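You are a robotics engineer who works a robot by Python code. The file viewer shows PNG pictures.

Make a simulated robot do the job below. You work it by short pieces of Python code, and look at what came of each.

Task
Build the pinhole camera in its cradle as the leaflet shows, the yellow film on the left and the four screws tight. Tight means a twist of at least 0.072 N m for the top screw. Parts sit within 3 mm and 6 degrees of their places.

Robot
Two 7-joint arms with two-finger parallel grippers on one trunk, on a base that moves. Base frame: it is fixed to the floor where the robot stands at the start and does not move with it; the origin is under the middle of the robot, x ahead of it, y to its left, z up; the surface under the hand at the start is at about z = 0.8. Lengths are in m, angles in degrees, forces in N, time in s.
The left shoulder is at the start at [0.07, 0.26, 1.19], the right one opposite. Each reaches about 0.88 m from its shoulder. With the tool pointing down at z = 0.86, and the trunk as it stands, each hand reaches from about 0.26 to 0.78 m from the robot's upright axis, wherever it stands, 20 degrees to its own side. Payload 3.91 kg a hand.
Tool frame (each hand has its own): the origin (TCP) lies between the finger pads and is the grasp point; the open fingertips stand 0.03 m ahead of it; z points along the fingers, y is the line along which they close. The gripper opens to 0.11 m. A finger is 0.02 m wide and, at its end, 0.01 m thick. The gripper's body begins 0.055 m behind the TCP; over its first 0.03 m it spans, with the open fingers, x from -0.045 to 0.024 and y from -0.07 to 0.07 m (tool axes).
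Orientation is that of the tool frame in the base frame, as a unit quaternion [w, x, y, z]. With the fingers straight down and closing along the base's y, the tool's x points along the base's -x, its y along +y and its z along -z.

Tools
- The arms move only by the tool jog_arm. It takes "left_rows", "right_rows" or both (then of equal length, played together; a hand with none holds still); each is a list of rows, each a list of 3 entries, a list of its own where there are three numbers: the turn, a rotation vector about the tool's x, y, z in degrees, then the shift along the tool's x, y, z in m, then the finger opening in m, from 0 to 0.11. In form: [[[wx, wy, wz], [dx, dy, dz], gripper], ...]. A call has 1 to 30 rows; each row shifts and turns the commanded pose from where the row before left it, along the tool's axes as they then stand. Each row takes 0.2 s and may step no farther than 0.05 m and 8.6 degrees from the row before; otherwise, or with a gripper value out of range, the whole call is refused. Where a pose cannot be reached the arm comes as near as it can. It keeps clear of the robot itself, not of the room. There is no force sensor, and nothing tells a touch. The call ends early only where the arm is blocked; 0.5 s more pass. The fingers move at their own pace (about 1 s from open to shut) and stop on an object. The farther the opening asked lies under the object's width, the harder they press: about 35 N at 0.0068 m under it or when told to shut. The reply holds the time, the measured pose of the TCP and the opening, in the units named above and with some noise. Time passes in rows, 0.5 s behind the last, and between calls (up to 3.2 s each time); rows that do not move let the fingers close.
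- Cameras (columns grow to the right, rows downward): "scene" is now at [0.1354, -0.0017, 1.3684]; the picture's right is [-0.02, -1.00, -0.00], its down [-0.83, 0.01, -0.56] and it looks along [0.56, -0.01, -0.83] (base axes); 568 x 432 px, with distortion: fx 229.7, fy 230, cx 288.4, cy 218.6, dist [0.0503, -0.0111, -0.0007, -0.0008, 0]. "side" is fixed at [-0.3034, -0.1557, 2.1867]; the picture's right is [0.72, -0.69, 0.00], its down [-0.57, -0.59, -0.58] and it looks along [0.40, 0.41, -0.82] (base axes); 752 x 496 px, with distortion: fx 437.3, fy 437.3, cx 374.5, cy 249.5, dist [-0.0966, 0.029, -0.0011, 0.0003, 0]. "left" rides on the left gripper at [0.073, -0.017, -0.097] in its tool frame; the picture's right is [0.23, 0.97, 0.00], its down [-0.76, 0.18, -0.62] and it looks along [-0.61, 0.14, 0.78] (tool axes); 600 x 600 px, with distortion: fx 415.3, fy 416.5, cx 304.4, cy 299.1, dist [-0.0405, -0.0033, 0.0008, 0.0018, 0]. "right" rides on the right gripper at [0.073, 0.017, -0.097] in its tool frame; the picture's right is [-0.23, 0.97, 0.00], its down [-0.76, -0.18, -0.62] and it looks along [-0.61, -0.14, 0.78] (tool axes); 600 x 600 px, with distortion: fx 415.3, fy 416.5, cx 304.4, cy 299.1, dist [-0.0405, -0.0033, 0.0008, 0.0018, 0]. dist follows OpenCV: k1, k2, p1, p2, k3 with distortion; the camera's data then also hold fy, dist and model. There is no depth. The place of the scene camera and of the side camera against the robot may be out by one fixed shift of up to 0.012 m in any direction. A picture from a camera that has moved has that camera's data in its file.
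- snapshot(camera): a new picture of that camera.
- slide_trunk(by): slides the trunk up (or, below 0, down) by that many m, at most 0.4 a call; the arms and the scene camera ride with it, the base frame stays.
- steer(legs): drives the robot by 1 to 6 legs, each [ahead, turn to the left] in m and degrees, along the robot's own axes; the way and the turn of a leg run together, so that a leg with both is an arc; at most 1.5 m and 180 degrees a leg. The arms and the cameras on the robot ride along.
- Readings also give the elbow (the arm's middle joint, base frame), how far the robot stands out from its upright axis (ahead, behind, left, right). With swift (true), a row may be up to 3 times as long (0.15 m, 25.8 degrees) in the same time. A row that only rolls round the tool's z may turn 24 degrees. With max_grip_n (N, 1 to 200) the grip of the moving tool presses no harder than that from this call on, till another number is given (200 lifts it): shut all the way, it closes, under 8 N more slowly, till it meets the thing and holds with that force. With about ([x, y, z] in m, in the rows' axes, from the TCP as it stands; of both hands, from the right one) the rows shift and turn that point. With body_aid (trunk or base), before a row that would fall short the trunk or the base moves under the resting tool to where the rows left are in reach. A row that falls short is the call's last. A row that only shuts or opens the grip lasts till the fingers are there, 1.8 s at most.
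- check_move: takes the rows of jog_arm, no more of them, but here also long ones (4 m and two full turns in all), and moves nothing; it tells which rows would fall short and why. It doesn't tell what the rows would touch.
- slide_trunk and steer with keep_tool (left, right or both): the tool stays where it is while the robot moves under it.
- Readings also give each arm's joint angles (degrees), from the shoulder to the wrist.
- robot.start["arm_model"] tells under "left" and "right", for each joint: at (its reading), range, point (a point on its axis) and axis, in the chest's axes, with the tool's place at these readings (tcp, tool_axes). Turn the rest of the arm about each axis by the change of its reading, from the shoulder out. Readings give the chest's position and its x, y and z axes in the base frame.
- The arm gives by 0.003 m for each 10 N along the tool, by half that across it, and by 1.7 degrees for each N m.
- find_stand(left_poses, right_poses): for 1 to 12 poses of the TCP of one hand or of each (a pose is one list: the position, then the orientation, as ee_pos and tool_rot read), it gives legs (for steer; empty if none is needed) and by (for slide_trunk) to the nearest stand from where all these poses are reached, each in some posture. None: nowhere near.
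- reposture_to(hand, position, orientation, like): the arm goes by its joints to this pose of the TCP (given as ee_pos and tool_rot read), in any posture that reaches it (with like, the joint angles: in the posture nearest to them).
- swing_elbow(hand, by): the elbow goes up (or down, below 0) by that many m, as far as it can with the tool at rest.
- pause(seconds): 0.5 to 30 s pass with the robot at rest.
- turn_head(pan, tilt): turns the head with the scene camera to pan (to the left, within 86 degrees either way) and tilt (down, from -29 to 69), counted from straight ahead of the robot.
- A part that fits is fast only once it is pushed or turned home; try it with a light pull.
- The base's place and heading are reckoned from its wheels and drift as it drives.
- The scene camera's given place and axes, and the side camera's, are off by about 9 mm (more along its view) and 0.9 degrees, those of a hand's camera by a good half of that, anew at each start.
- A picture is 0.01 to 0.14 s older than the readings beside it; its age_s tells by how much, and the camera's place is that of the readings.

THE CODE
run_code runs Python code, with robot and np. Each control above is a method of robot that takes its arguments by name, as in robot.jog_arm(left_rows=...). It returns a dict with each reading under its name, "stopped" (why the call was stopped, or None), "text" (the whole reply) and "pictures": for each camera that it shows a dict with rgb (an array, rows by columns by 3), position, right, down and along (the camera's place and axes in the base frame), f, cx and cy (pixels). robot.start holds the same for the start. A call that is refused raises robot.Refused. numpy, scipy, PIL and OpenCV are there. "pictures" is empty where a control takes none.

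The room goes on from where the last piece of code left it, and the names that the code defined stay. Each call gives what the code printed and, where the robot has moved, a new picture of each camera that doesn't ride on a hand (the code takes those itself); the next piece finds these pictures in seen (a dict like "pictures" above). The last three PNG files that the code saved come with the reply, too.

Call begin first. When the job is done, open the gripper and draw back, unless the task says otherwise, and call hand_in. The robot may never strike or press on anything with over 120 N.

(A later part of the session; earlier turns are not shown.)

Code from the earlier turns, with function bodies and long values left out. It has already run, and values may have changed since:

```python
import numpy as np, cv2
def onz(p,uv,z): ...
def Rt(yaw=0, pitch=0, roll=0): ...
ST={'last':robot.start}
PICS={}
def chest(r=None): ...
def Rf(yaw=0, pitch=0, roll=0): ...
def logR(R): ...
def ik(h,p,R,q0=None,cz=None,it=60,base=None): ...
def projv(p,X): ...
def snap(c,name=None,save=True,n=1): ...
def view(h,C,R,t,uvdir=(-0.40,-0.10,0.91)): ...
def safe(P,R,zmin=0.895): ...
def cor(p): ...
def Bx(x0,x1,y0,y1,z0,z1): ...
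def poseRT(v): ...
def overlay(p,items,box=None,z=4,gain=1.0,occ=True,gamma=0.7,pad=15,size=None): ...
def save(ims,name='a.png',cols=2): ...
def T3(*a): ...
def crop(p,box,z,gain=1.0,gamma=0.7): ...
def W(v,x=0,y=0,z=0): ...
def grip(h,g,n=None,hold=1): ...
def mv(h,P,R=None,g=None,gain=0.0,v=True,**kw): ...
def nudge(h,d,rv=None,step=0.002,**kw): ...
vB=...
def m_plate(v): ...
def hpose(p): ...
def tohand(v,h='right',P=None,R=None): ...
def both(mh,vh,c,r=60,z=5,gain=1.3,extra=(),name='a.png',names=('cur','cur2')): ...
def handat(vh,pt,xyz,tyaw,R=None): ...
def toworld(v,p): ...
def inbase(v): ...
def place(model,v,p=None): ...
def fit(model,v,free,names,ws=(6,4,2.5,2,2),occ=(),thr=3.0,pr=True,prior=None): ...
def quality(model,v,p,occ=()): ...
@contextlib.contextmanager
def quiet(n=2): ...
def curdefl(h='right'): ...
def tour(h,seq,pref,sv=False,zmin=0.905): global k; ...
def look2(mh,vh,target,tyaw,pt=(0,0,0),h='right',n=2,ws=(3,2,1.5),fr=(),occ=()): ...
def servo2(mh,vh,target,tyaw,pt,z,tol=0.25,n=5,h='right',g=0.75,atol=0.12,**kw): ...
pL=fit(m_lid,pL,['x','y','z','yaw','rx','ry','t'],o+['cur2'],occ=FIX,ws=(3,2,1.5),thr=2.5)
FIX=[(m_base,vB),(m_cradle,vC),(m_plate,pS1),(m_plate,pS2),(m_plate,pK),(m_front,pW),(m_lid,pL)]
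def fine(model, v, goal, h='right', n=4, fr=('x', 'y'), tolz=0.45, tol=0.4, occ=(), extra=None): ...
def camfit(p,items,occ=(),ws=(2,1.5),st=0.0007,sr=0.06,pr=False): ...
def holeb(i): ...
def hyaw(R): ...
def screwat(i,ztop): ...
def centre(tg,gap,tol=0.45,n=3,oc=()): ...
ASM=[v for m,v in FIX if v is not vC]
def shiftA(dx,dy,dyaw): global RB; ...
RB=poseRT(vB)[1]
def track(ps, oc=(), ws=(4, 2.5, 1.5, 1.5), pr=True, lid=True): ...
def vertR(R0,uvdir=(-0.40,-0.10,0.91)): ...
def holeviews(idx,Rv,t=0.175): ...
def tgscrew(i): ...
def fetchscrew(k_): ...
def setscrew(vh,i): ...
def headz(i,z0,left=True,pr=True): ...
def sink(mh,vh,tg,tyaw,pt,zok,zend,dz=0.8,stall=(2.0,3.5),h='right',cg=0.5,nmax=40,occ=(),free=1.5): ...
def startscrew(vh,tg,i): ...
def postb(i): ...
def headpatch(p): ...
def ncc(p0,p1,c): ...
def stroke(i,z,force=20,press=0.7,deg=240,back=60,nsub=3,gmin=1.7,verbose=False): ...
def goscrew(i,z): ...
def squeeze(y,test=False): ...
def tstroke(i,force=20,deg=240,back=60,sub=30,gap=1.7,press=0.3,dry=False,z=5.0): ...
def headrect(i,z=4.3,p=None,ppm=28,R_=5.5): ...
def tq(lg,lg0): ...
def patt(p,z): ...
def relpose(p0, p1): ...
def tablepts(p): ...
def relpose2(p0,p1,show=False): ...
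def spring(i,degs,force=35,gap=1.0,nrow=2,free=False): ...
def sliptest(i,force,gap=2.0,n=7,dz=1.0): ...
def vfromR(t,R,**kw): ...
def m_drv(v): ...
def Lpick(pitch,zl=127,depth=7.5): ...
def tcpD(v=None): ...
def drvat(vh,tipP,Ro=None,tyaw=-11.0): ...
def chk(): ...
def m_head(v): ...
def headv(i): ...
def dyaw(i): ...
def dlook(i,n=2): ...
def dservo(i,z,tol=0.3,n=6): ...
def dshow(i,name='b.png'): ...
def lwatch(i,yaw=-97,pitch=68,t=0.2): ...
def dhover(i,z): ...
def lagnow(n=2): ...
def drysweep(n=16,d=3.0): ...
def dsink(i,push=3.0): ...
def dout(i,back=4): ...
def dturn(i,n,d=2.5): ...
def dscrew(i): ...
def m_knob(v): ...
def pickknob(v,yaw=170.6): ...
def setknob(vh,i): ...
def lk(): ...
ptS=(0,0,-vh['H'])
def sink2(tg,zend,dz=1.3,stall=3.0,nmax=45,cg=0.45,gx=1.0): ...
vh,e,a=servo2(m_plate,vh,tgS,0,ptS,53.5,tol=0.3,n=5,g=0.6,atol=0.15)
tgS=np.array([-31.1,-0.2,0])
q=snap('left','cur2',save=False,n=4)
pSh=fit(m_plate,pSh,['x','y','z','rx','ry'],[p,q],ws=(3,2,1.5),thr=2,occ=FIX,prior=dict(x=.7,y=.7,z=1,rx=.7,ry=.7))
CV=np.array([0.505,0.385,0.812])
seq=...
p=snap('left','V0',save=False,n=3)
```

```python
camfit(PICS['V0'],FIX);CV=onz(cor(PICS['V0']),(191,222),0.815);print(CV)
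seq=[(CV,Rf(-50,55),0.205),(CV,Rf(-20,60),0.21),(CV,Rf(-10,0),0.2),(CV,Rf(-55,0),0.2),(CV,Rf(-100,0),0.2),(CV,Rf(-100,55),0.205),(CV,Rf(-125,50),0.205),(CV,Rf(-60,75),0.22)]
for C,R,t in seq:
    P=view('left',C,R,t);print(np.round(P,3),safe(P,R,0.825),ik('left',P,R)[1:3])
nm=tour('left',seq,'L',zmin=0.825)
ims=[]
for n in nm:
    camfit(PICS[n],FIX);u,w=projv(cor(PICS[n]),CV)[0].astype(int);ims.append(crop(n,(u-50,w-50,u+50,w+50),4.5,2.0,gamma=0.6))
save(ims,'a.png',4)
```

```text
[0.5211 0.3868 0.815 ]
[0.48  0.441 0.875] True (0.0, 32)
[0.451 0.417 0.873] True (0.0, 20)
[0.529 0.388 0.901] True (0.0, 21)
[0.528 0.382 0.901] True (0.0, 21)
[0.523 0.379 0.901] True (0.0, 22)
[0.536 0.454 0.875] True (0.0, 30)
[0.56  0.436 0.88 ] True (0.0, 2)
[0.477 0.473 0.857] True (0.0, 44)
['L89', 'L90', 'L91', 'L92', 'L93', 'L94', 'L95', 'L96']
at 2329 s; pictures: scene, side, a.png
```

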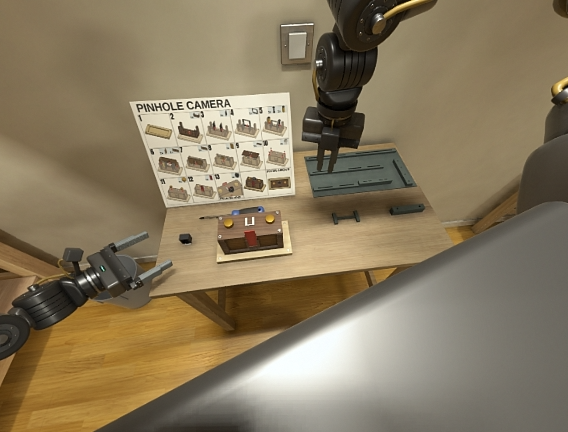

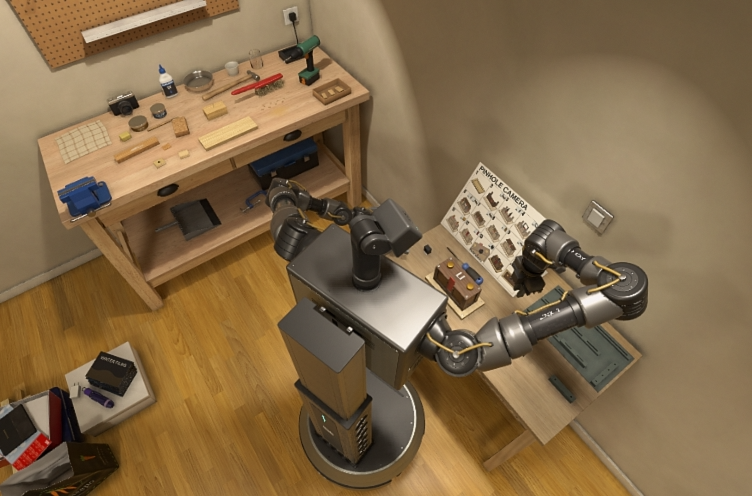

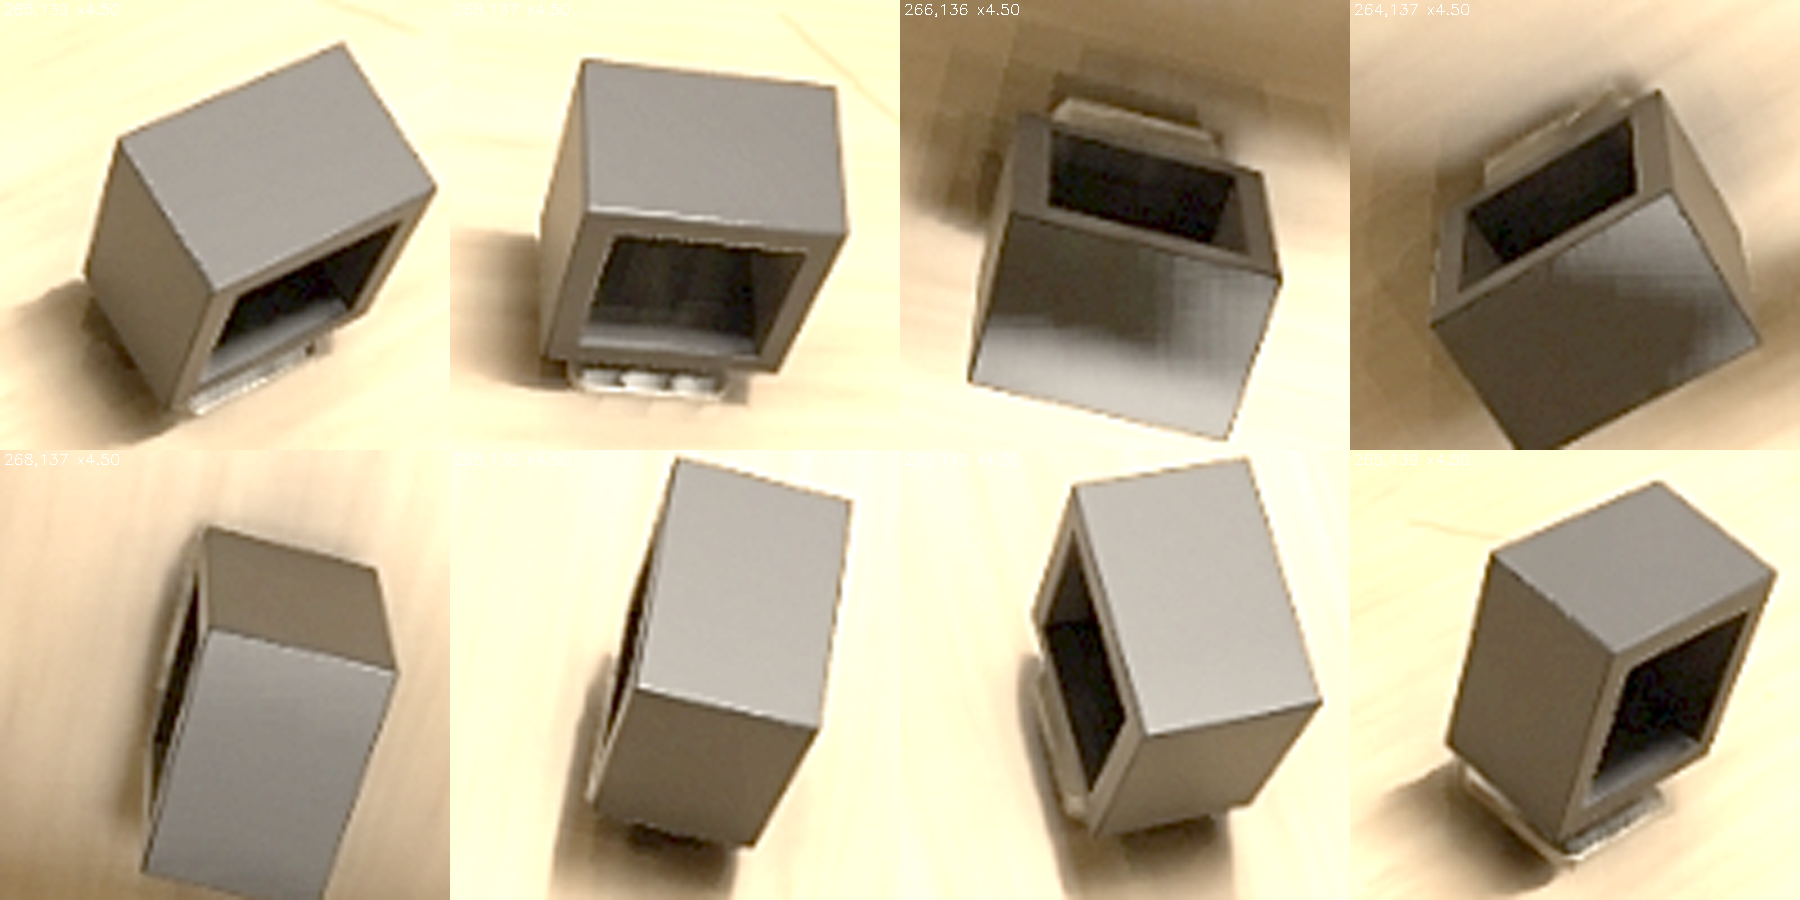

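```python
def cu(n,u,w,col,row):
    u0,w0=projv(cor(PICS[n]),CV)[0].astype(int)-50;return (u0+(u-450*col+.5)/4.5-.5,w0+(w-450*row+.5)/4.5-.5)
A=T3('L89',cu('L89',120,140,0,0),'L90',cu('L90',585,59,1,0),'L96',cu('L96',1492,553,3,1));B_=T3('L89',cu('L89',343,43,0,0),'L90',cu('L90',836,87,1,0),'L96',cu('L96',1659,481,3,1))
Cc=T3('L89',cu('L89',436,188,0,0),'L90',cu('L90',847,232,1,0),'L96',cu('L96',1776,573,3,1));D=T3('L89',cu('L89',216,290,0,0),'L90',cu('L90',587,210,1,0),'L96',cu('L96',1616,655,3,1))
print(A,B_,Cc,D);c=(A[0]+B_[0]+Cc[0]+D[0])/4;d=A[0]-D[0]+B_[0]-Cc[0]
def rectX(x,y,z0,z1): return [((x,-y,z0),(x,y,z0)),((x,y,z0),(x,y,z1)),((x,y,z1),(x,-y,z1)),((x,-y,z1),(x,-y,z0))]
def bxE(x0,x1,y,z0,z1): return rectX(x0,y,z0,z1)+rectX(x1,y,z0,z1)+[((x0,s*y,z),(x1,s*y,z)) for s in(-1,1) for z in(z0,z1)]
def m_vf(v):
    a,b,h,H=v['a']/2,v['b']/2,v['h'],v['H']
    E=bxE(-a,a,b,-h,0)+rectX(-a,v['of'],-h+v['wf'],-v['tf'])+rectX(a,v['ob'],-h+v['wb'],-v['tb'])+bxE(v['f0'],v['f1'],v['fy'],-H,-H+v['ft'])
    return E,[Bx(-a,a,-b,b,-h,0),Bx(v['f0'],v['f1'],-v['fy'],v['fy'],-H,-H+v['ft']),Bx(-6,6,-4,4,-H,-h)]
vV=dict(x=c[0],y=c[1],z=c[2],yaw=np.degrees(np.arctan2(d[1],d[0])),rx=0,ry=0,a=np.linalg.norm(d)/2,b=np.linalg.norm(A[0]-B_[0]),h=23,H=c[2]-800.2,of=9.7,ob=9.7,wf=2.7,wb=2.7,tf=2.7,tb=2.7,f0=-10,f1=10,fy=9,ft=2)
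print({k_:round(float(x),1) for k_,x in vV.items()})
vV=fit(m_vf,vV,['x','y','z','yaw','a','b','h','of','ob','wf','wb','tf','tb','f0','f1','fy'],nm,ws=(4,3,2,1.5),thr=1.5)
vV['H']=vV['z']-800.2
save([overlay(n,[(m_vf,vV)],None,size=(450,450),gain=1.6,pad=10) for n in nm],'a.png',4)
```

```text
(array([529.4, 398.3, 832.2]), np.float64(0.4)) (array([524.5, 373.4, 832.2]), np.float64(0.1)) (array([507.4, 377.1, 832.4]), np.float64(0.3)) (array([512.2, 401.8, 832.3]), np.float64(0.3))
{'x': 518.4, 'y': 387.7, 'z': 832.3, 'yaw': -11.9, 'rx': 0.0, 'ry': 0.0, 'a': 17.5, 'b': 25.4, 'h': 23.0, 'H': 32.1, 'of': 9.7, 'ob': 9.7, 'wf': 2.7, 'wb': 2.7, 'tf': 2.7, 'tb': 2.7, 'f0': -10.0, 'f1': 10.0, 'fy': 9.0, 'ft': 2.0}
x=518.28(0.02) y=387.62(0.03) z=832.60(0.05) yaw=-11.50(0.13) a=17.67(0.05) b=25.75(0.06) h=22.83(0.14) of=9.57(0.10) ob=9.57(0.11) wf=1.73(0.30) wb=0.10(0.26) tf=3.42(0.15) tb=3.46(0.19) f0=-8.81(0.09) f1=9.89(0.08) fy=9.67(0.08) | n 1758 med 0.30
at 2329 s; pictures: a.png
```

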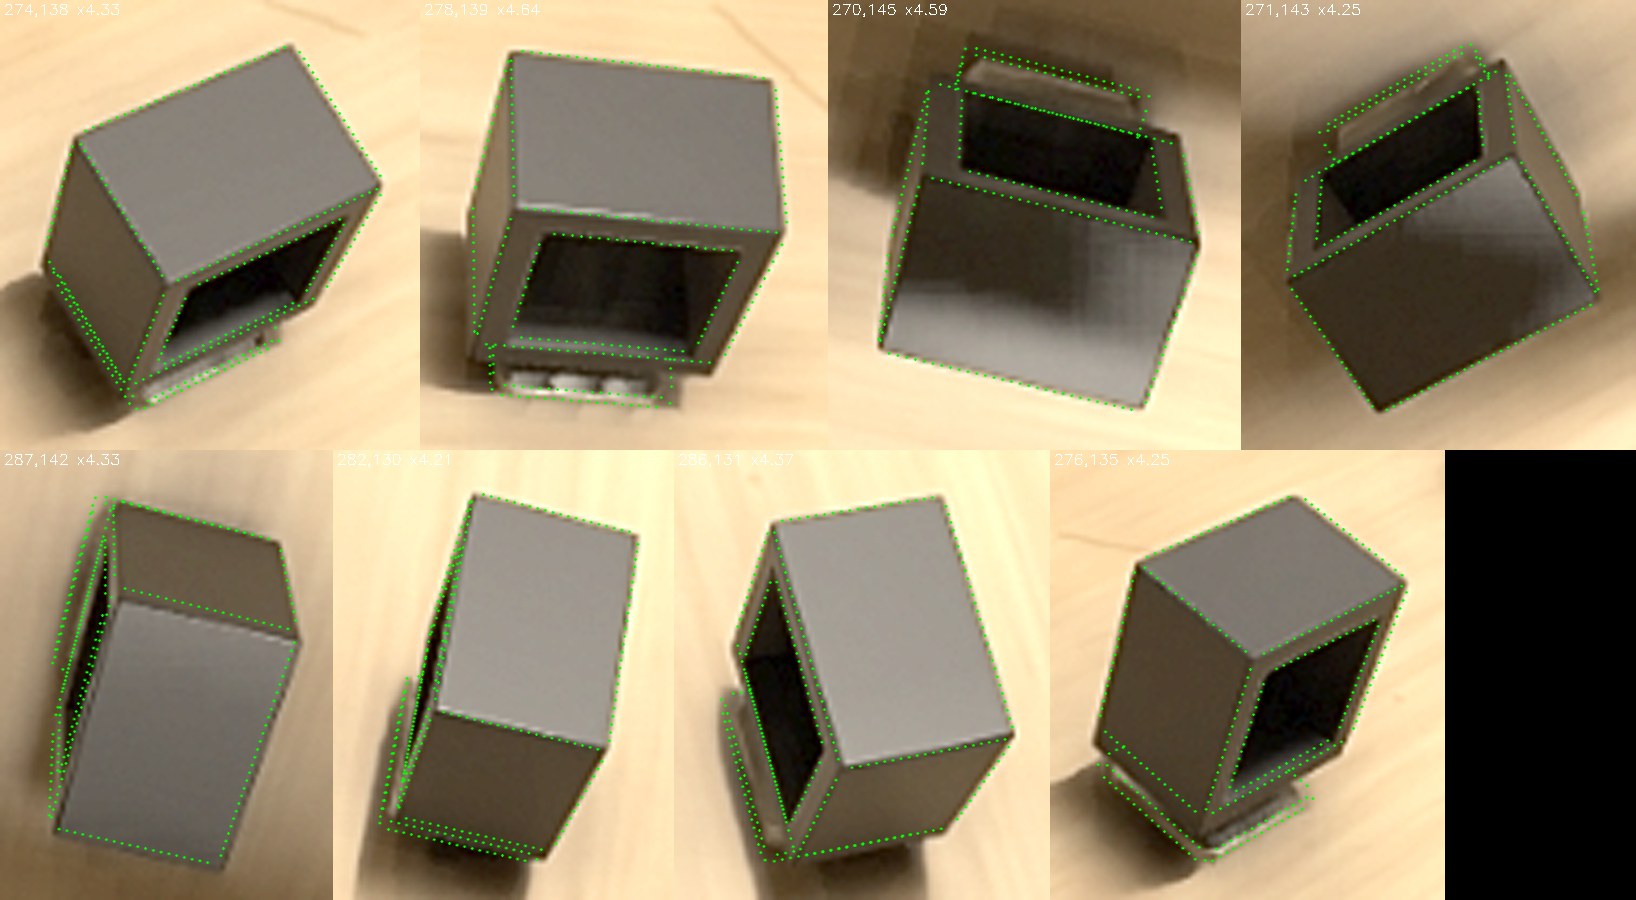

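```python
vV.update(h=25.6,wf=3.3,wb=3.3,f0=-9,f1=9,fy=9)
good=['L89','L90','L91','L92','L94','L95','L96']
vV=fit(m_vf,vV,['x','y','z','yaw','a','b','h','wf','wb','f0','f1','fy','ft','H'],good,ws=(2,1.5,1.5),thr=1.5,prior=dict(H=.4,ft=.4,fy=.5,f0=.7,f1=.7))
save([overlay(n,[(m_vf,vV)],None,size=(600,600),gain=1.6,pad=8) for n in('L90','L91','L96')],'a.png',3)
print(chest())
for yaw in(170.6,-9.4):
  for pitch in(0,15,30):
    R=Rf(-9.4,pitch) if yaw>100 else Rt(-9.4,pitch)
    o=[]
    for cz in(1.244,1.18,1.12):
        o.append([ik('left',C-R[:,2]*0.03,R,cz=cz)[1:3] for C in(W(vV,0,0,-15),W(pL,32,0,18),W(pL,7,0,18),W(pL,7,0,60))])
    print(yaw,pitch);[print('   ',x) for x in o]
```

```text
x=518.31(0.02) y=387.64(0.03) z=832.59(0.05) yaw=-11.49(0.13) a=17.69(0.04) b=25.68(0.06) h=25.76(0.12) wf=2.97(0.23) wb=3.11(0.25) f0=-8.78(0.13) f1=8.92(0.09) fy=9.33(0.14) ft=2.11(0.20) H=32.50(0.21) | n 1568 med 0.24
(array([-0.0023,  0.2185,  1.2414]), array([[ 0.9899, -0.1417,  0.0004],
       [ 0.1417,  0.9899, -0.0001],
       [-0.0004,  0.0001,  1.    ]]))
170.6 0
    [(0.0, 21), (0.0, 6), (0.0, 8), (0.0, 8)]
    [(0.0, 21), (0.0, 6), (0.0, 8), (0.0, 9)]
    [(0.0, 22), (0.0, 7), (0.0, 9), (0.0, 9)]
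170.6 15
    [(0.0, 23), (0.0, 10), (0.0, 10), (0.0, 10)]
    [(0.0, 23), (0.0, 10), (0.0, 10), (0.0, 11)]
    [(0.0, 23), (0.0, 11), (0.0, 12), (0.0, 12)]
170.6 30
    [(0.0, 25), (0.0, 9), (0.0, 8), (0.0, 8)]
    [(0.0, 23), (0.0, 9), (0.0, 8), (0.0, 9)]
    [(0.0, 23), (0.0, 10), (0.0, 10), (0.0, 12)]
-9.4 0
    [(0.1364, 0), (0.031, 0), (0.0116, 0), (0.0102, 0)]
    [(0.1122, 0), (0.0111, 0), (0.0093, 0), (0.0075, 0)]
    [(0.0953, 0), (0.0058, 0), (0.0068, 0), (0.005, 0)]
-9.4 15
    [(0.1215, 0), (0.0119, 0), (0.0068, 0), (0.0027, 0)]
    [(0.0932, 0), (0.0089, 0), (0.001, 0), (0.0, 0)]
    [(0.0732, 0), (0.007, 0), (0.0, 0), (0.0, 0)]
-9.4 30
    [(0.1295, 0), (0.0, 2), (0.0, 6), (0.0, 7)]
    [(0.0866, 0), (0.0, 5), (0.0, 7), (0.0, 8)]
    [(0.0683, 0), (0.0, 6), (0.0, 9), (0.0, 10)]
at 2329 s; pictures: a.png
```

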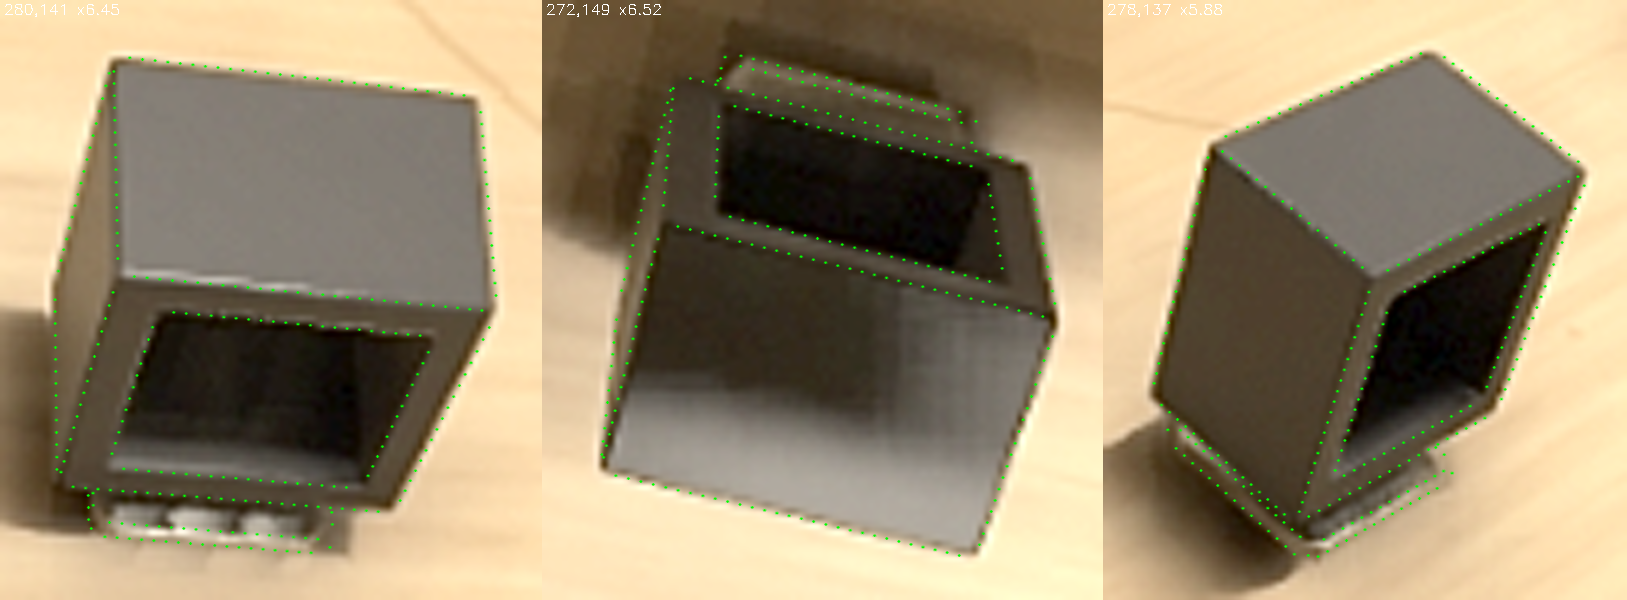

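```python
Rg=Rf(vV['yaw'],6)
def vfP(v,dz): return W(v,0,0,-16+dz)-Rg[:,2]*0.03
mv('left',[0.50,0.42,0.95],Rf(-30,30),0.05,v=False)
mv('left',vfP(vV,70),Rg,0.048,gain=0.5);mv('left',vfP(vV,26),step=0.006,gain=0.3)
goal=poseRT(vV)[1].T@(vfP(vV,0)-poseRT(vV)[0])*1000;print(goal)
v3,p=fine(m_vf,vV,goal+[0,0,24],h='left',n=2,tol=0.8,tolz=1.5);print(quality(m_vf,v3,p))
nudge('left',[0,0,-23],step=0.004)
v3,p=fine(m_vf,v3,goal,h='left',n=4,tol=0.5,tolz=0.9)
g=grip('left',0.0,25,hold=2)
if not 0.022<g<0.028: raise RuntimeError('opening')
vh=tohand(v3,'left',*hpose(p));print({k_:round(float(vh[k_]),2) for k_ in('x','y','z','yaw','rx','ry')});vh['y']=0.0
nudge('left',[0,0,15],step=0.003);nudge('left',[0,0,125],step=0.02)
p=snap('left','cur',save=False,n=3);save([overlay(p,[(m_vf,vh)],(220,140,400,330),4,1.6)])
C=W(pL,22,0,8)
for yw,pt_,t in ((90,70,0.22),(110,65,0.22),(120,60,0.22),(100,80,0.23),(125,70,0.22)):
    R=Rf(yw,pt_);P=view('right',C,R,t);print(yw,pt_,np.round(RB.T@(P-poseRT(vB)[0])*1000),safe(P,R,0.90),ik('right',P,R)[:3])
```

```text
left tgt [515.2 388.3 916.4] err [-0.1  0.5 -0.1] [ 0.19 -0.25  0.24] open 0.0485
left tgt [515.2 388.3 872.4] err [-0.5 -0.8  0.2] [ 0.2  -0.26  0.13] open 0.0485
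[-3.1359  0.     13.8357]
fine [-0.18 -1.23  2.24] q 0.81
fine [-0.57 -0.25  0.27] q 0.83
0.83121955
fine [0.23 0.09 1.51] q 0.83
fine [-0.01  0.02  0.12] q 0.85
opening 0.0252 
{'x': 1.61, 'y': 0.08, 'z': 14.22, 'yaw': 0.14, 'rx': 179.75, 'ry': -6.22}
90 70 [ 43. -91. 132.] True (array([  60.,   60.,  -86.,  111.,  -17.,   23., -125.]), 0.0, 33)
110 65 [ 71. -75. 140.] True (array([  77.,   49.,  -98.,   94.,  -31.,   44., -134.]), 0.0, 38)
120 60 [ 79. -61. 148.] True (array([  86.,   41., -108.,   87.,  -36.,   51., -140.]), 0.0, 32)
100 80 [  65. -101.  121.] True (array([  63.,   55.,  -95.,   95.,  -10.,   47., -128.]), 0.0, 44)
125 70 [ 91. -63. 132.] False (array([  85.,   36., -119.,   75.,  -18.,   69., -137.]), 0.0, 28)
at 2342 s; pictures: scene, side, a.png
```

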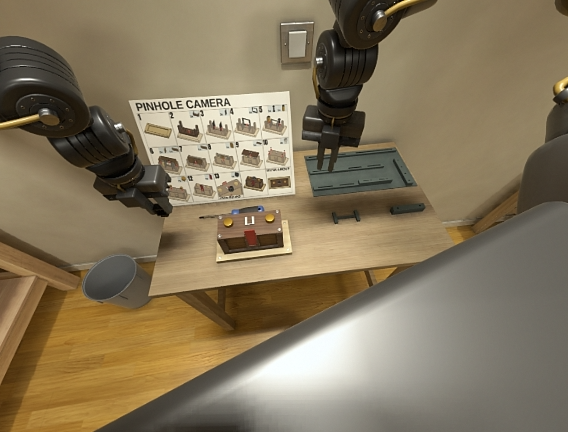

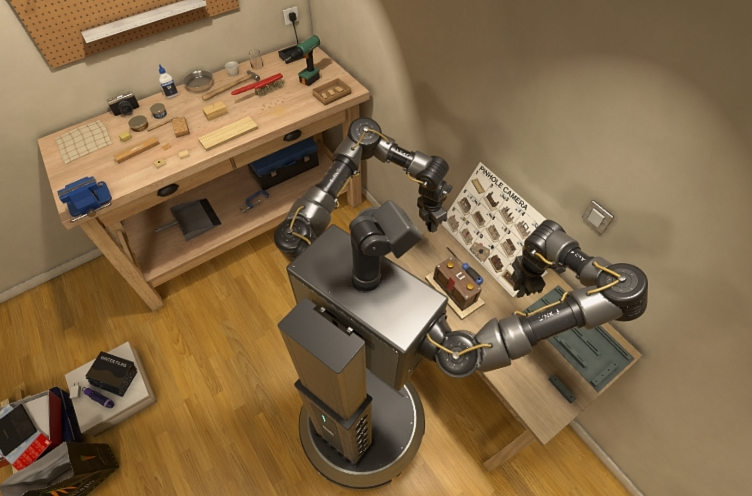

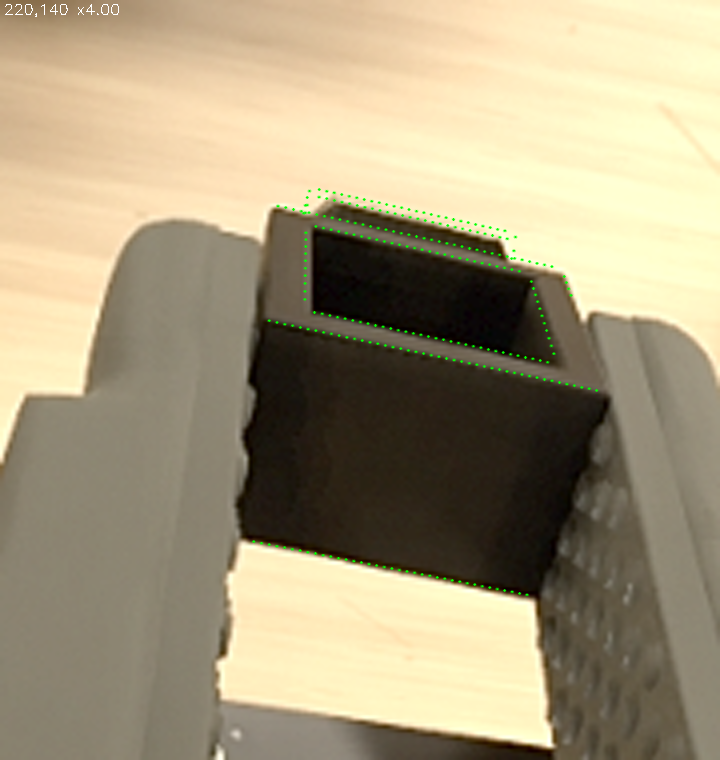

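```python
R=Rf(105,72);P=view('right',C,R,0.235);print(safe(P,R,0.90),ik('right',P,R)[1:3])
mv('right',[0.50,0.02,1.02],Rf(40,0),0.11,v=False);mv('right',[0.50,0.03,1.0],Rf(90,40),v=False);mv('right',P,R,step=0.02,hold=1,v=False)
ptV=(0,0,-vh['H']);lb=inbase(pL)[0];tyV=pL['yaw']-vB['yaw'];print(lb,tyV)
P,R=handat(vh,ptV,(lb[0]+33,lb[1]+60,lb[2]+50),tyV);mv('left',P,R,step=0.03,v=False)
P,R=handat(vh,ptV,(lb[0]+33,lb[1],lb[2]+35),tyV);mv('left',P,R,step=0.015,gain=0.5)
P,R=handat(vh,ptV,(lb[0]+33,lb[1],lb[2]+10),tyV);mv('left',P,R,step=0.005,gain=0.3)
p=snap('left','cur',save=False,n=3);q=snap('right','cur2',save=False,n=4);q['pair']=p;track([p,q],oc=[(m_vf,vh)],lid=False)
vh=fit(m_vf,vh,['x','z','ry','rx','yaw'],[p,q],ws=(3,2,1.5),thr=2,occ=FIX,prior=dict(x=.5,z=.5,rx=.3,ry=.5,yaw=.3))
both(m_vf,vh,W(pL,24,0,15),r=60,z=7,gain=1.5);print(ST['last']['left_joint angles'])
```

```text
True (0.0, 41)
[ 0.61 -0.43 73.95] -0.09227982673558799
left tgt [489.9 195.5 979. ] err [ 0.5  1.  -0.1] [-0.2   0.16 -0.16] open 0.0252
left tgt [489.9 195.5 954. ] err [-0.  -0.6 -0.4] [-0.21  0.1  -0.17] open 0.0252
track [-0.21  0.18 -0.01 -0.    0.    0.  ] body in cradle [0.42 0.15] -0.19 | lid on body [ 0.61 -0.43] -0.09 md 0.22
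x=1.65(0.10) z=13.97(0.17) ry=-6.57(0.12) rx=179.54(0.25) yaw=0.34(0.20) | n 300 med 0.17
[100.0, -14.4, -110.1, 81.7, -67.7, 6.7, -10.8]
at 2352 s; pictures: scene, side, a.png
```

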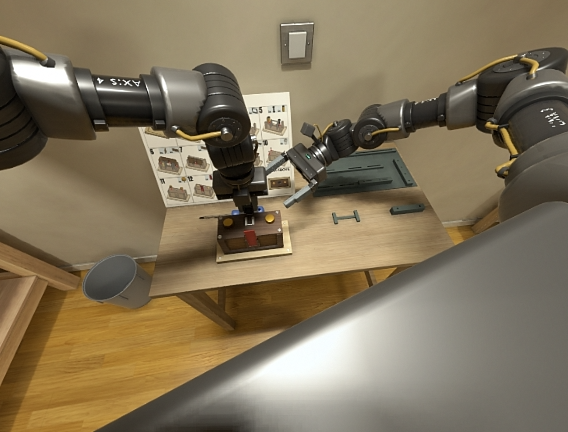

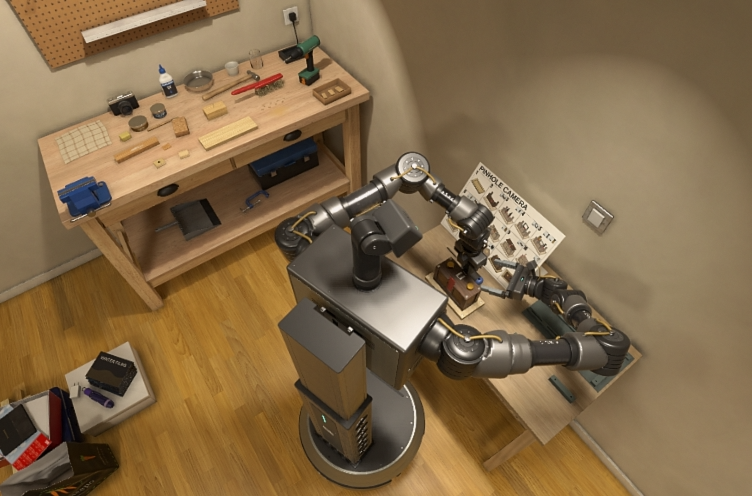

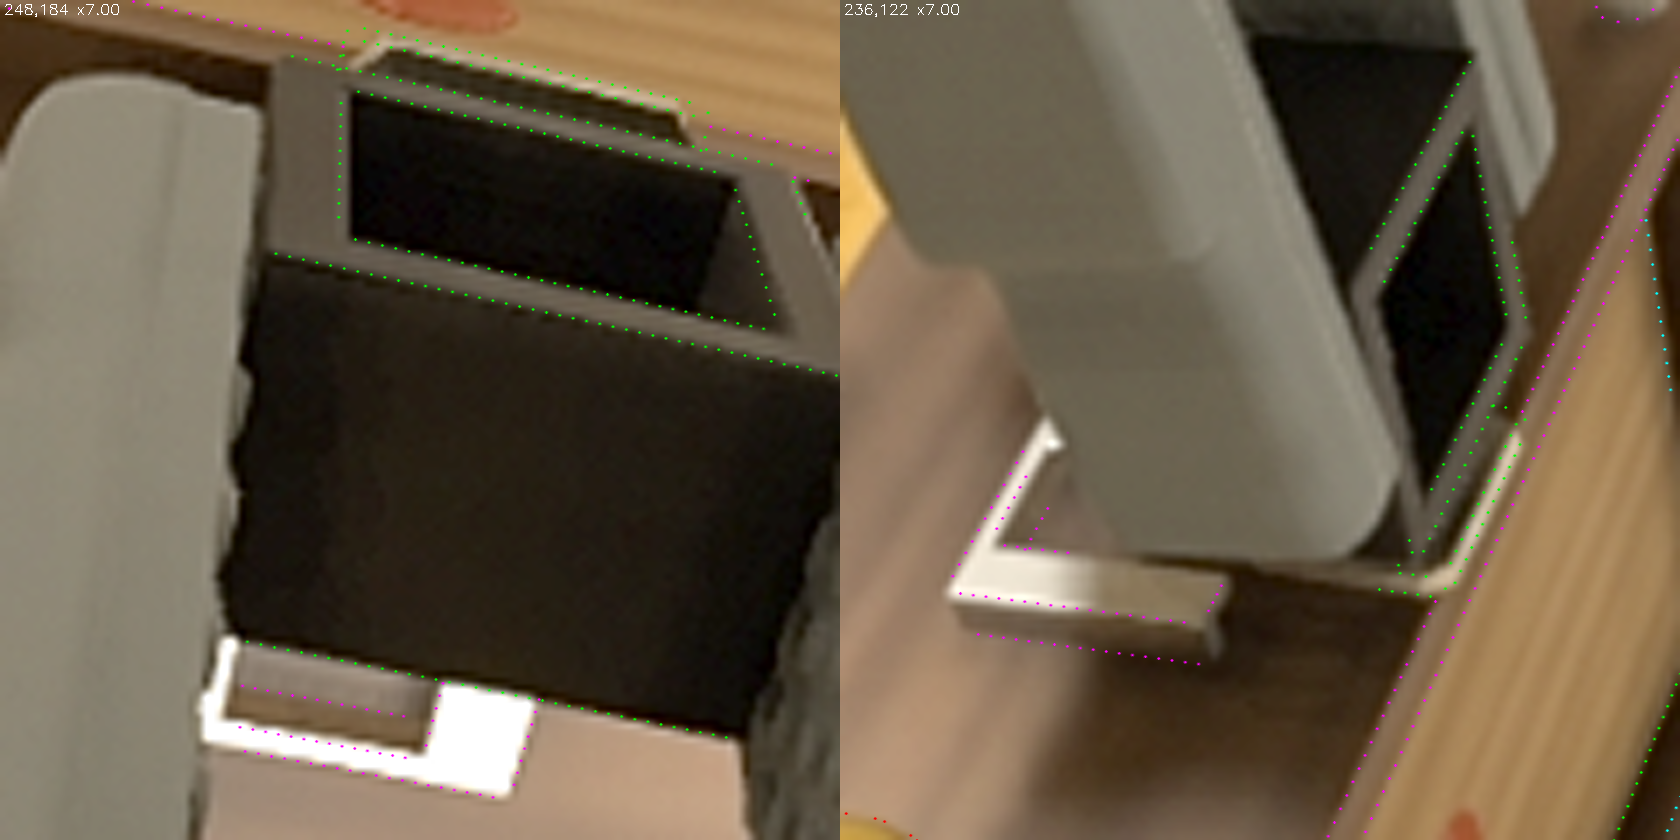

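```python
vh=fit(m_vf,vh,['x','y','z','ry','rx','yaw'],[p,q],ws=(3,2,1.5),thr=2,occ=FIX,prior=dict(x=.5,y=.5,z=.5,rx=.3,ry=.5,yaw=.3))
tgV=lb+[32.5,0,0]
def lv(n=1,tg=None): return look2(m_vf,vh,tgV if tg is None else tg,tyV,pt=ptV,h='left',n=n)[1:]
with quiet(2): vh,e,a=servo2(m_vf,vh,tgV,tyV,ptV,3.0,tol=0.4,n=5,h='left',g=0.6,atol=0.2)
e,a=lv();d0=curdefl('left')[2];low=e[2];s=0
for j in range(10):
    c=np.where(np.abs(e[:2])>0.25,-0.5*np.clip(e[:2],-1,1),0)
    nudge('left',RB@np.r_[c,-0.7],step=0.0005);s+=0.7;e,a=lv()
    if e[2]<low-0.25: s=max(0,s-(low-e[2]));low=e[2]
    if e[2]<0.6 and s>0.9: break
lv(3);both(m_vf,vh,W(pL,24,0,8),r=50,z=8,gain=1.7)
```

```text
x=1.78(0.08) y=0.36(0.10) z=13.76(0.14) ry=-6.63(0.12) rx=179.53(0.26) yaw=0.46(0.20) | n 317 med 0.17
(4 lines)
e [0.59 1.18 3.22] a [ 0.01 -0.03  0.02] defl [1.6 1.2 0.3] n 1348 104 sd [0.13 0.18 0.11] md 0.23
e [-0.31  0.15  3.05] a [0.04 0.   0.02] defl [1.1 0.8 0.3] n 1385 110 sd [0.12 0.18 0.11] md 0.23
e [-0.31  0.14  3.05] a [0.04 0.   0.02] defl [1.1 0.8 0.3] n 1383 112 sd [0.12 0.18 0.11] md 0.24
e [-1.19  0.    2.87] a [0.07 0.   0.01] defl [0.  0.7 0.8] n 1414 115 sd [0.12 0.18 0.11] md 0.21
e [-0.73 -0.34  1.26] a [0.1  0.03 0.03] defl [-0.   0.3 -0.1] n 1368 108 sd [0.12 0.18 0.11] md 0.22
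e [-0.22 -0.6   0.92] a [0.09 0.01 0.03] defl [ 0.1 -0.1  0.3] n 1371 95 sd [0.12 0.18 0.11] md 0.23
e [-0.1  -0.65  0.53] a [ 0.04 -0.01  0.  ] defl [ 0.2 -0.4  0.6] n 1350 93 sd [0.12 0.18 0.11] md 0.24
e [ 0.11 -0.44  0.53] a [0.09 0.02 0.02] defl [ 0.5 -0.6  1.3] n 1342 94 sd [0.12 0.18 0.11] md 0.22
e [ 0.11 -0.44  0.53] a [0.09 0.02 0.02] defl [ 0.5 -0.6  1.3] n 1343 95 sd [0.12 0.18 0.11] md 0.22
at 2358 s; pictures: scene, side, a.png
```

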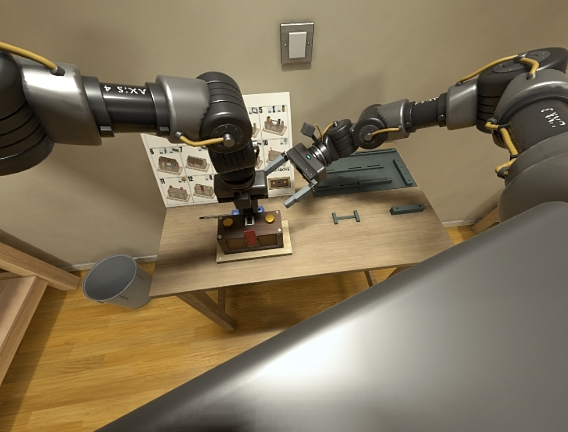

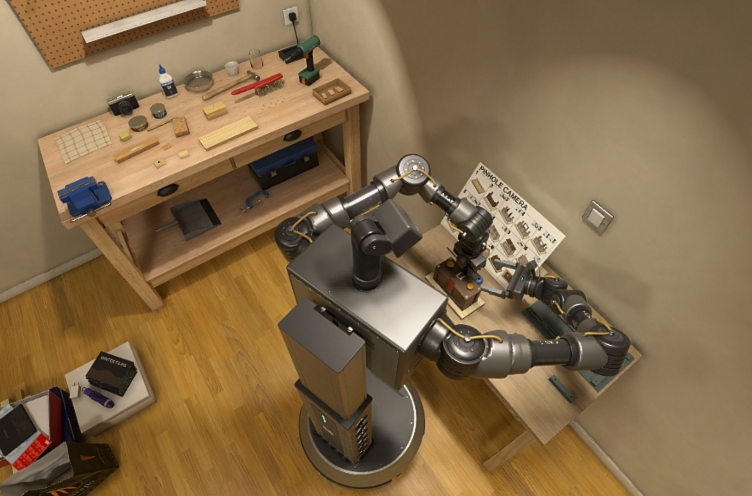

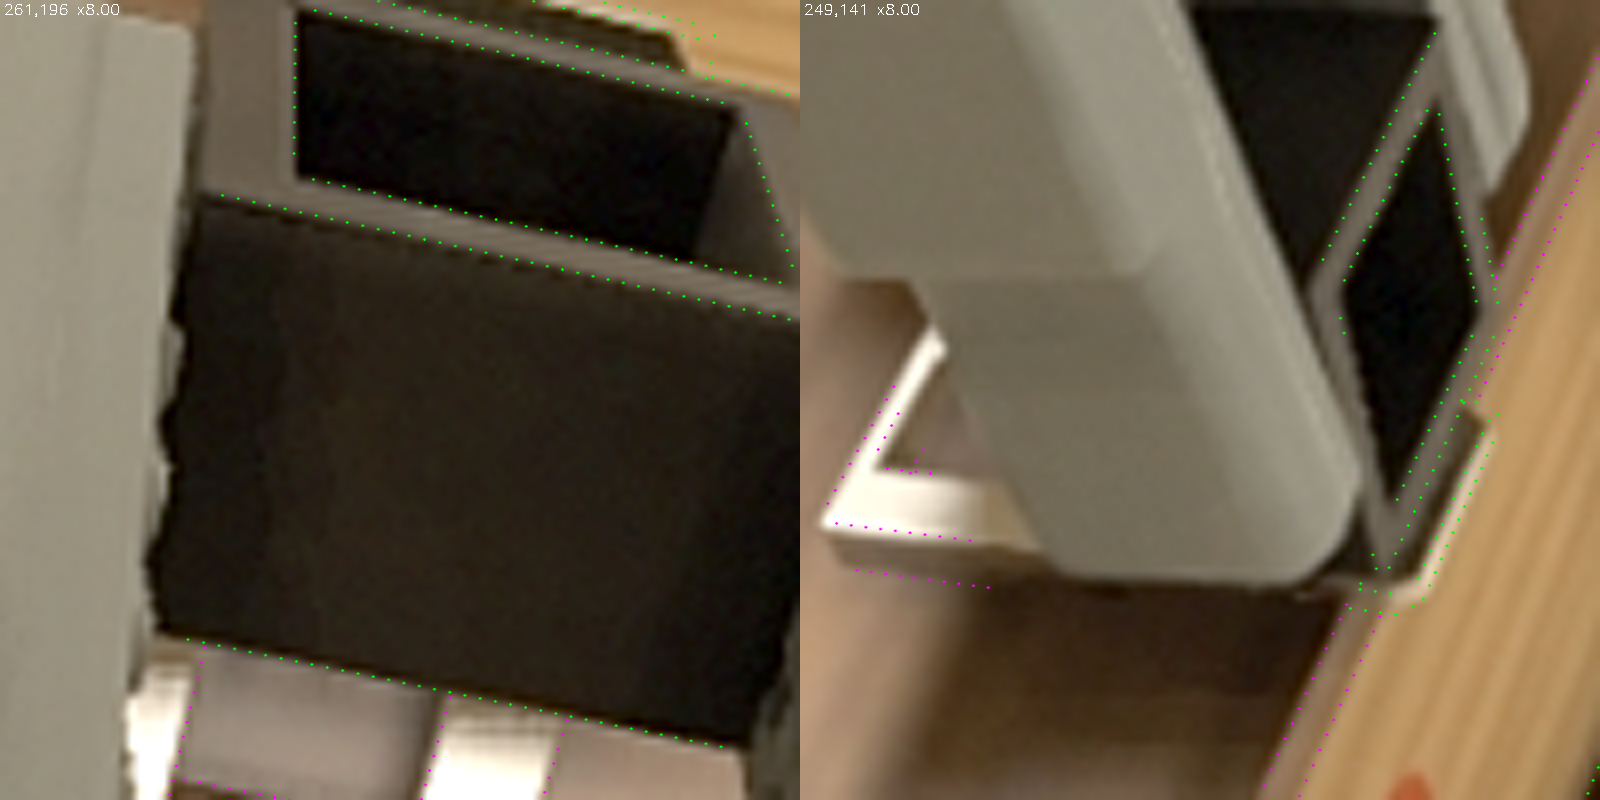

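```python
def slide(xend,stall=3.0,dx=1.2,nmax=40):
    e,a=lv(tg=lb);low=e[0];s=0
    for j in range(nmax):
        cy=-0.5*np.clip(e[1],-1,1) if abs(e[1])>0.25 else 0
        dz=curdefl('left')[2];cz=-0.4 if (e[2]>0.75 and dz<2.0) else (0.3 if dz>1.4 else 0)
        d=dx if (abs(e[1])<0.8 and e[2]<1.1) or e[0]<26 else 0
        nudge('left',RB@np.r_[-d,cy,cz],step=0.0007);s+=d;e,a=lv(tg=lb)
        if e[0]<low-0.3: s=max(0,s-(low-e[0]));low=e[0]
        if e[0]<xend or s>stall: break
    print('stall %.1f'%s);return e,a
e,a=slide(22.5)
lv(3,lb);both(m_vf,vh,W(pL,20,0,8),r=50,z=8,gain=1.7)
```

```text
e [32.61 -0.44  0.53] a [0.09 0.02 0.02] defl [ 0.5 -0.6  1.3] n 1346 94 sd [0.12 0.18 0.11] md 0.21
e [31.93  0.42  0.55] a [ 0.01 -0.02  0.01] defl [1.  0.1 1.3] n 1371 99 sd [0.12 0.18 0.11] md 0.22
e [30.18  0.42  0.57] a [ 0.07 -0.01  0.  ] defl [0.4 0.3 1.3] n 1447 112 sd [0.12 0.18 0.1 ] md 0.22
e [29.41  0.41  0.59] a [ 0.06 -0.02  0.02] defl [0.8 0.5 1.3] n 1468 110 sd [0.12 0.18 0.1 ] md 0.22
e [27.9  -0.15  0.59] a [ 0.04 -0.11  0.1 ] defl [0.5 0.2 1.3] n 1497 114 sd [0.11 0.18 0.1 ] md 0.22
e [26.1  -0.33  0.53] a [ 0.02 -0.1   0.08] defl [-0.1  0.   1.3] n 1538 94 sd [0.11 0.18 0.1 ] md 0.21
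e [26.1  -0.15  0.54] a [-0.08 -0.01  0.03] defl [1.1 0.1 1.3] n 1545 112 sd [0.11 0.18 0.1 ] md 0.21
e [23.62 -0.15  0.57] a [ 0.02 -0.01  0.02] defl [-0.1  0.   1.3] n 1533 114 sd [0.11 0.18 0.1 ] md 0.21
e [23.64 -0.06  0.56] a [ 0.06 -0.06  0.03] defl [1.  0.1 1.3] n 1519 110 sd [0.11 0.18 0.1 ] md 0.20
e [22.1  -0.26  0.51] a [ 0.07 -0.15  0.05] defl [ 0.6 -0.1  1.2] n 1516 116 sd [0.11 0.18 0.1 ] md 0.19
stall 0.9
e [22.1  -0.26  0.51] a [ 0.07 -0.15  0.05] defl [ 0.6 -0.1  1.2] n 1509 115 sd [0.11 0.18 0.1 ] md 0.19
at 2363 s; pictures: scene, side, a.png
```

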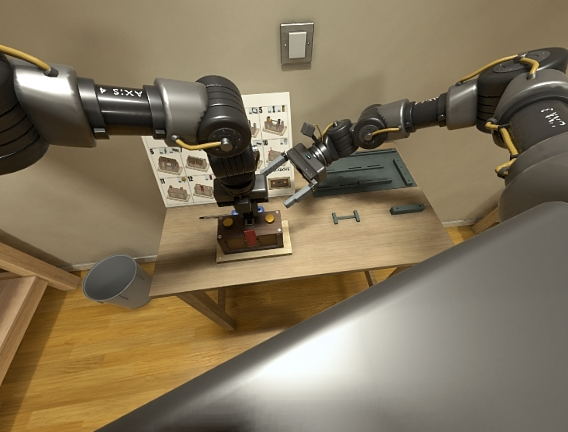

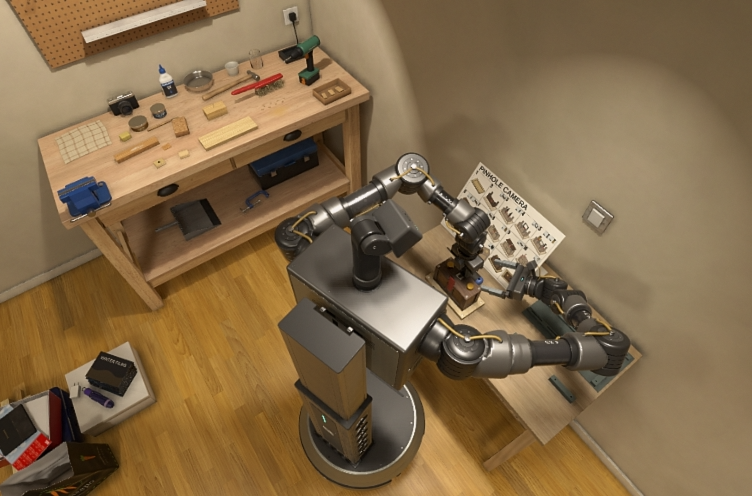

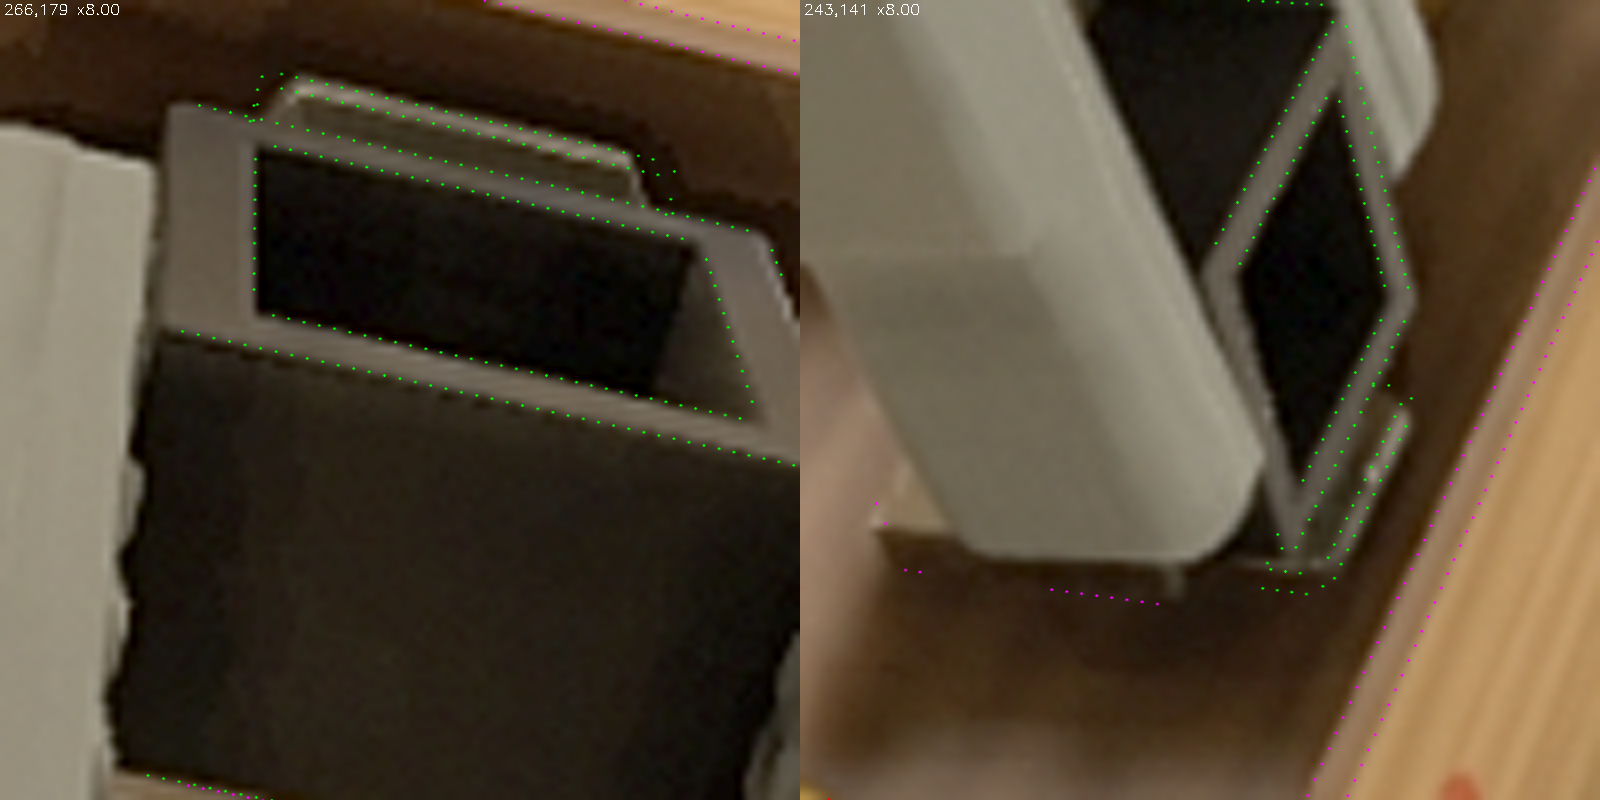

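```python
with quiet(8): e,a=slide(9.0)
def lv2():
    p=snap('left','cur',save=False,n=2);q=snap('right','cur2',save=False,n=2);q['pair']=p
    track([p,q],oc=[(m_vf,vh)],lid=False);t,R=poseRT(pL);_,_,tv,Rv_=place(m_vf,vh,p);e=R.T@(tv+Rv_@np.array(ptV)/1000-t)*1000
    print('   foot in lid',np.round(e,2),np.round(np.degrees(logR(R.T@Rv_)),2),'defl',np.round(curdefl('left'),1));return e
e=lv2()
for j in range(7):
    nudge('left',RB@np.r_[-0.8,-0.4*np.clip(e[1],-1,1),0],step=0.0005);e=lv2()
    if curdefl('left')[0]>2.0 or e[0]<5.6: break
both(m_vf,vh,W(pL,12,0,8),r=50,z=8,gain=1.7)
```

```text
(13 lines)
e [15.59  0.3   0.49] a [ 0.06 -0.03  0.03] defl [0.2 0.  1.2] n 1573 100 sd [0.11 0.18 0.1 ] md 0.23
e [14.89  0.28  0.52] a [ 0.04 -0.02  0.04] defl [0.7 0.2 1.3] n 1619 117 sd [0.1  0.17 0.1 ] md 0.24
e [14.07  0.18  0.5 ] a [ 0.06 -0.04  0.02] defl [1.1 0.2 1.2] n 1669 96 sd [0.1  0.17 0.1 ] md 0.24
e [13.23  0.12  0.53] a [ 0.06 -0.05  0.01] defl [1.4 0.1 1.3] n 1675 111 sd [0.1  0.17 0.09] md 0.26
e [11.37 -0.04  1.22] a [ 0.09 -0.04 -0.02] defl [ 0.8 -0.   2. ] n 1737 108 sd [0.11 0.17 0.09] md 0.30
e [ 9.67 -0.04  0.49] a [ 0.01 -0.06  0.05] defl [0.3 0.  1.6] n 1779 99 sd [0.1  0.17 0.09] md 0.31
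e [ 8.35 -0.31  0.5 ] a [ 0.04 -0.06  0.06] defl [ 0.1 -0.3  1.3] n 1802 89 sd [0.1  0.16 0.09] md 0.32
stall 0.4
track [ 0.01 -0.02 -0.04 -0.    0.01 -0.  ] body in cradle [0.43 0.13] -0.24 | lid on body [ 0.6  -0.43] -0.09 md 0.29
   foot in lid [ 8.35 -0.28  0.48] [0.03 0.02 0.09] defl [ 0.1 -0.3  1.3]
track [-0.01 -0.01  0.01  0.    0.01 -0.  ] body in cradle [0.42 0.12] -0.22 | lid on body [ 0.6  -0.42] -0.09 md 0.28
   foot in lid [ 7.47 -0.36  0.5 ] [0.06 0.03 0.07] defl [ 0.1 -0.5  1.3]
track [ 0.01  0.1  -0.05 -0.    0.01 -0.  ] body in cradle [0.41 0.22] -0.28 | lid on body [ 0.6  -0.41] -0.09 md 0.28
   foot in lid [7.13 0.29 0.49] [ 0.02 -0.06  0.1 ] defl [0.5 0.1 1.3]
track [-0.4   0.5  -0.03 -0.    0.01 -0.  ] body in cradle [-0.06  0.65] -0.31 | lid on body [ 0.6  -0.41] -0.09 md 0.29
   foot in lid [7.11 0.42 1.  ] [-0.02  0.03  0.11] defl [0.8 0.8 1.8]
track [-0.08  0.01 -0.   -0.01  0.01 -0.  ] body in cradle [-0.14  0.64] -0.31 | lid on body [ 0.59 -0.4 ] -0.10 md 0.27
   foot in lid [7.08 0.4  1.1 ] [-0.03 -0.06  0.12] defl [1.4 1.  1.9]
track [-0.76  0.15  0.06 -0.    0.    0.  ] body in cradle [-0.91  0.66] -0.25 | lid on body [ 0.59 -0.4 ] -0.10 md 0.34
   foot in lid [ 6.94 -0.08  0.6 ] [ 0.06 -0.07  0.06] defl [1.3 0.6 1.4]
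track [-0.21  0.23  0.22 -0.    0.    0.  ] body in cradle [-1.16  0.85] -0.03 | lid on body [ 0.59 -0.4 ] -0.09 md 0.38
   foot in lid [ 6.56 -0.19  0.48] [ 0.01 -0.15 -0.12] defl [1.4 0.7 1.3]
track [ 0.01  0.02  0.03 -0.    0.    0.  ] body in cradle [-1.15  0.87] -0.01 | lid on body [ 0.59 -0.4 ] -0.09 md 0.37
   foot in lid [ 6.38 -0.19  0.47] [-0.02 -0.26 -0.16] defl [2.  0.7 1.3]
at 2375 s; pictures: scene, side, a.png
```

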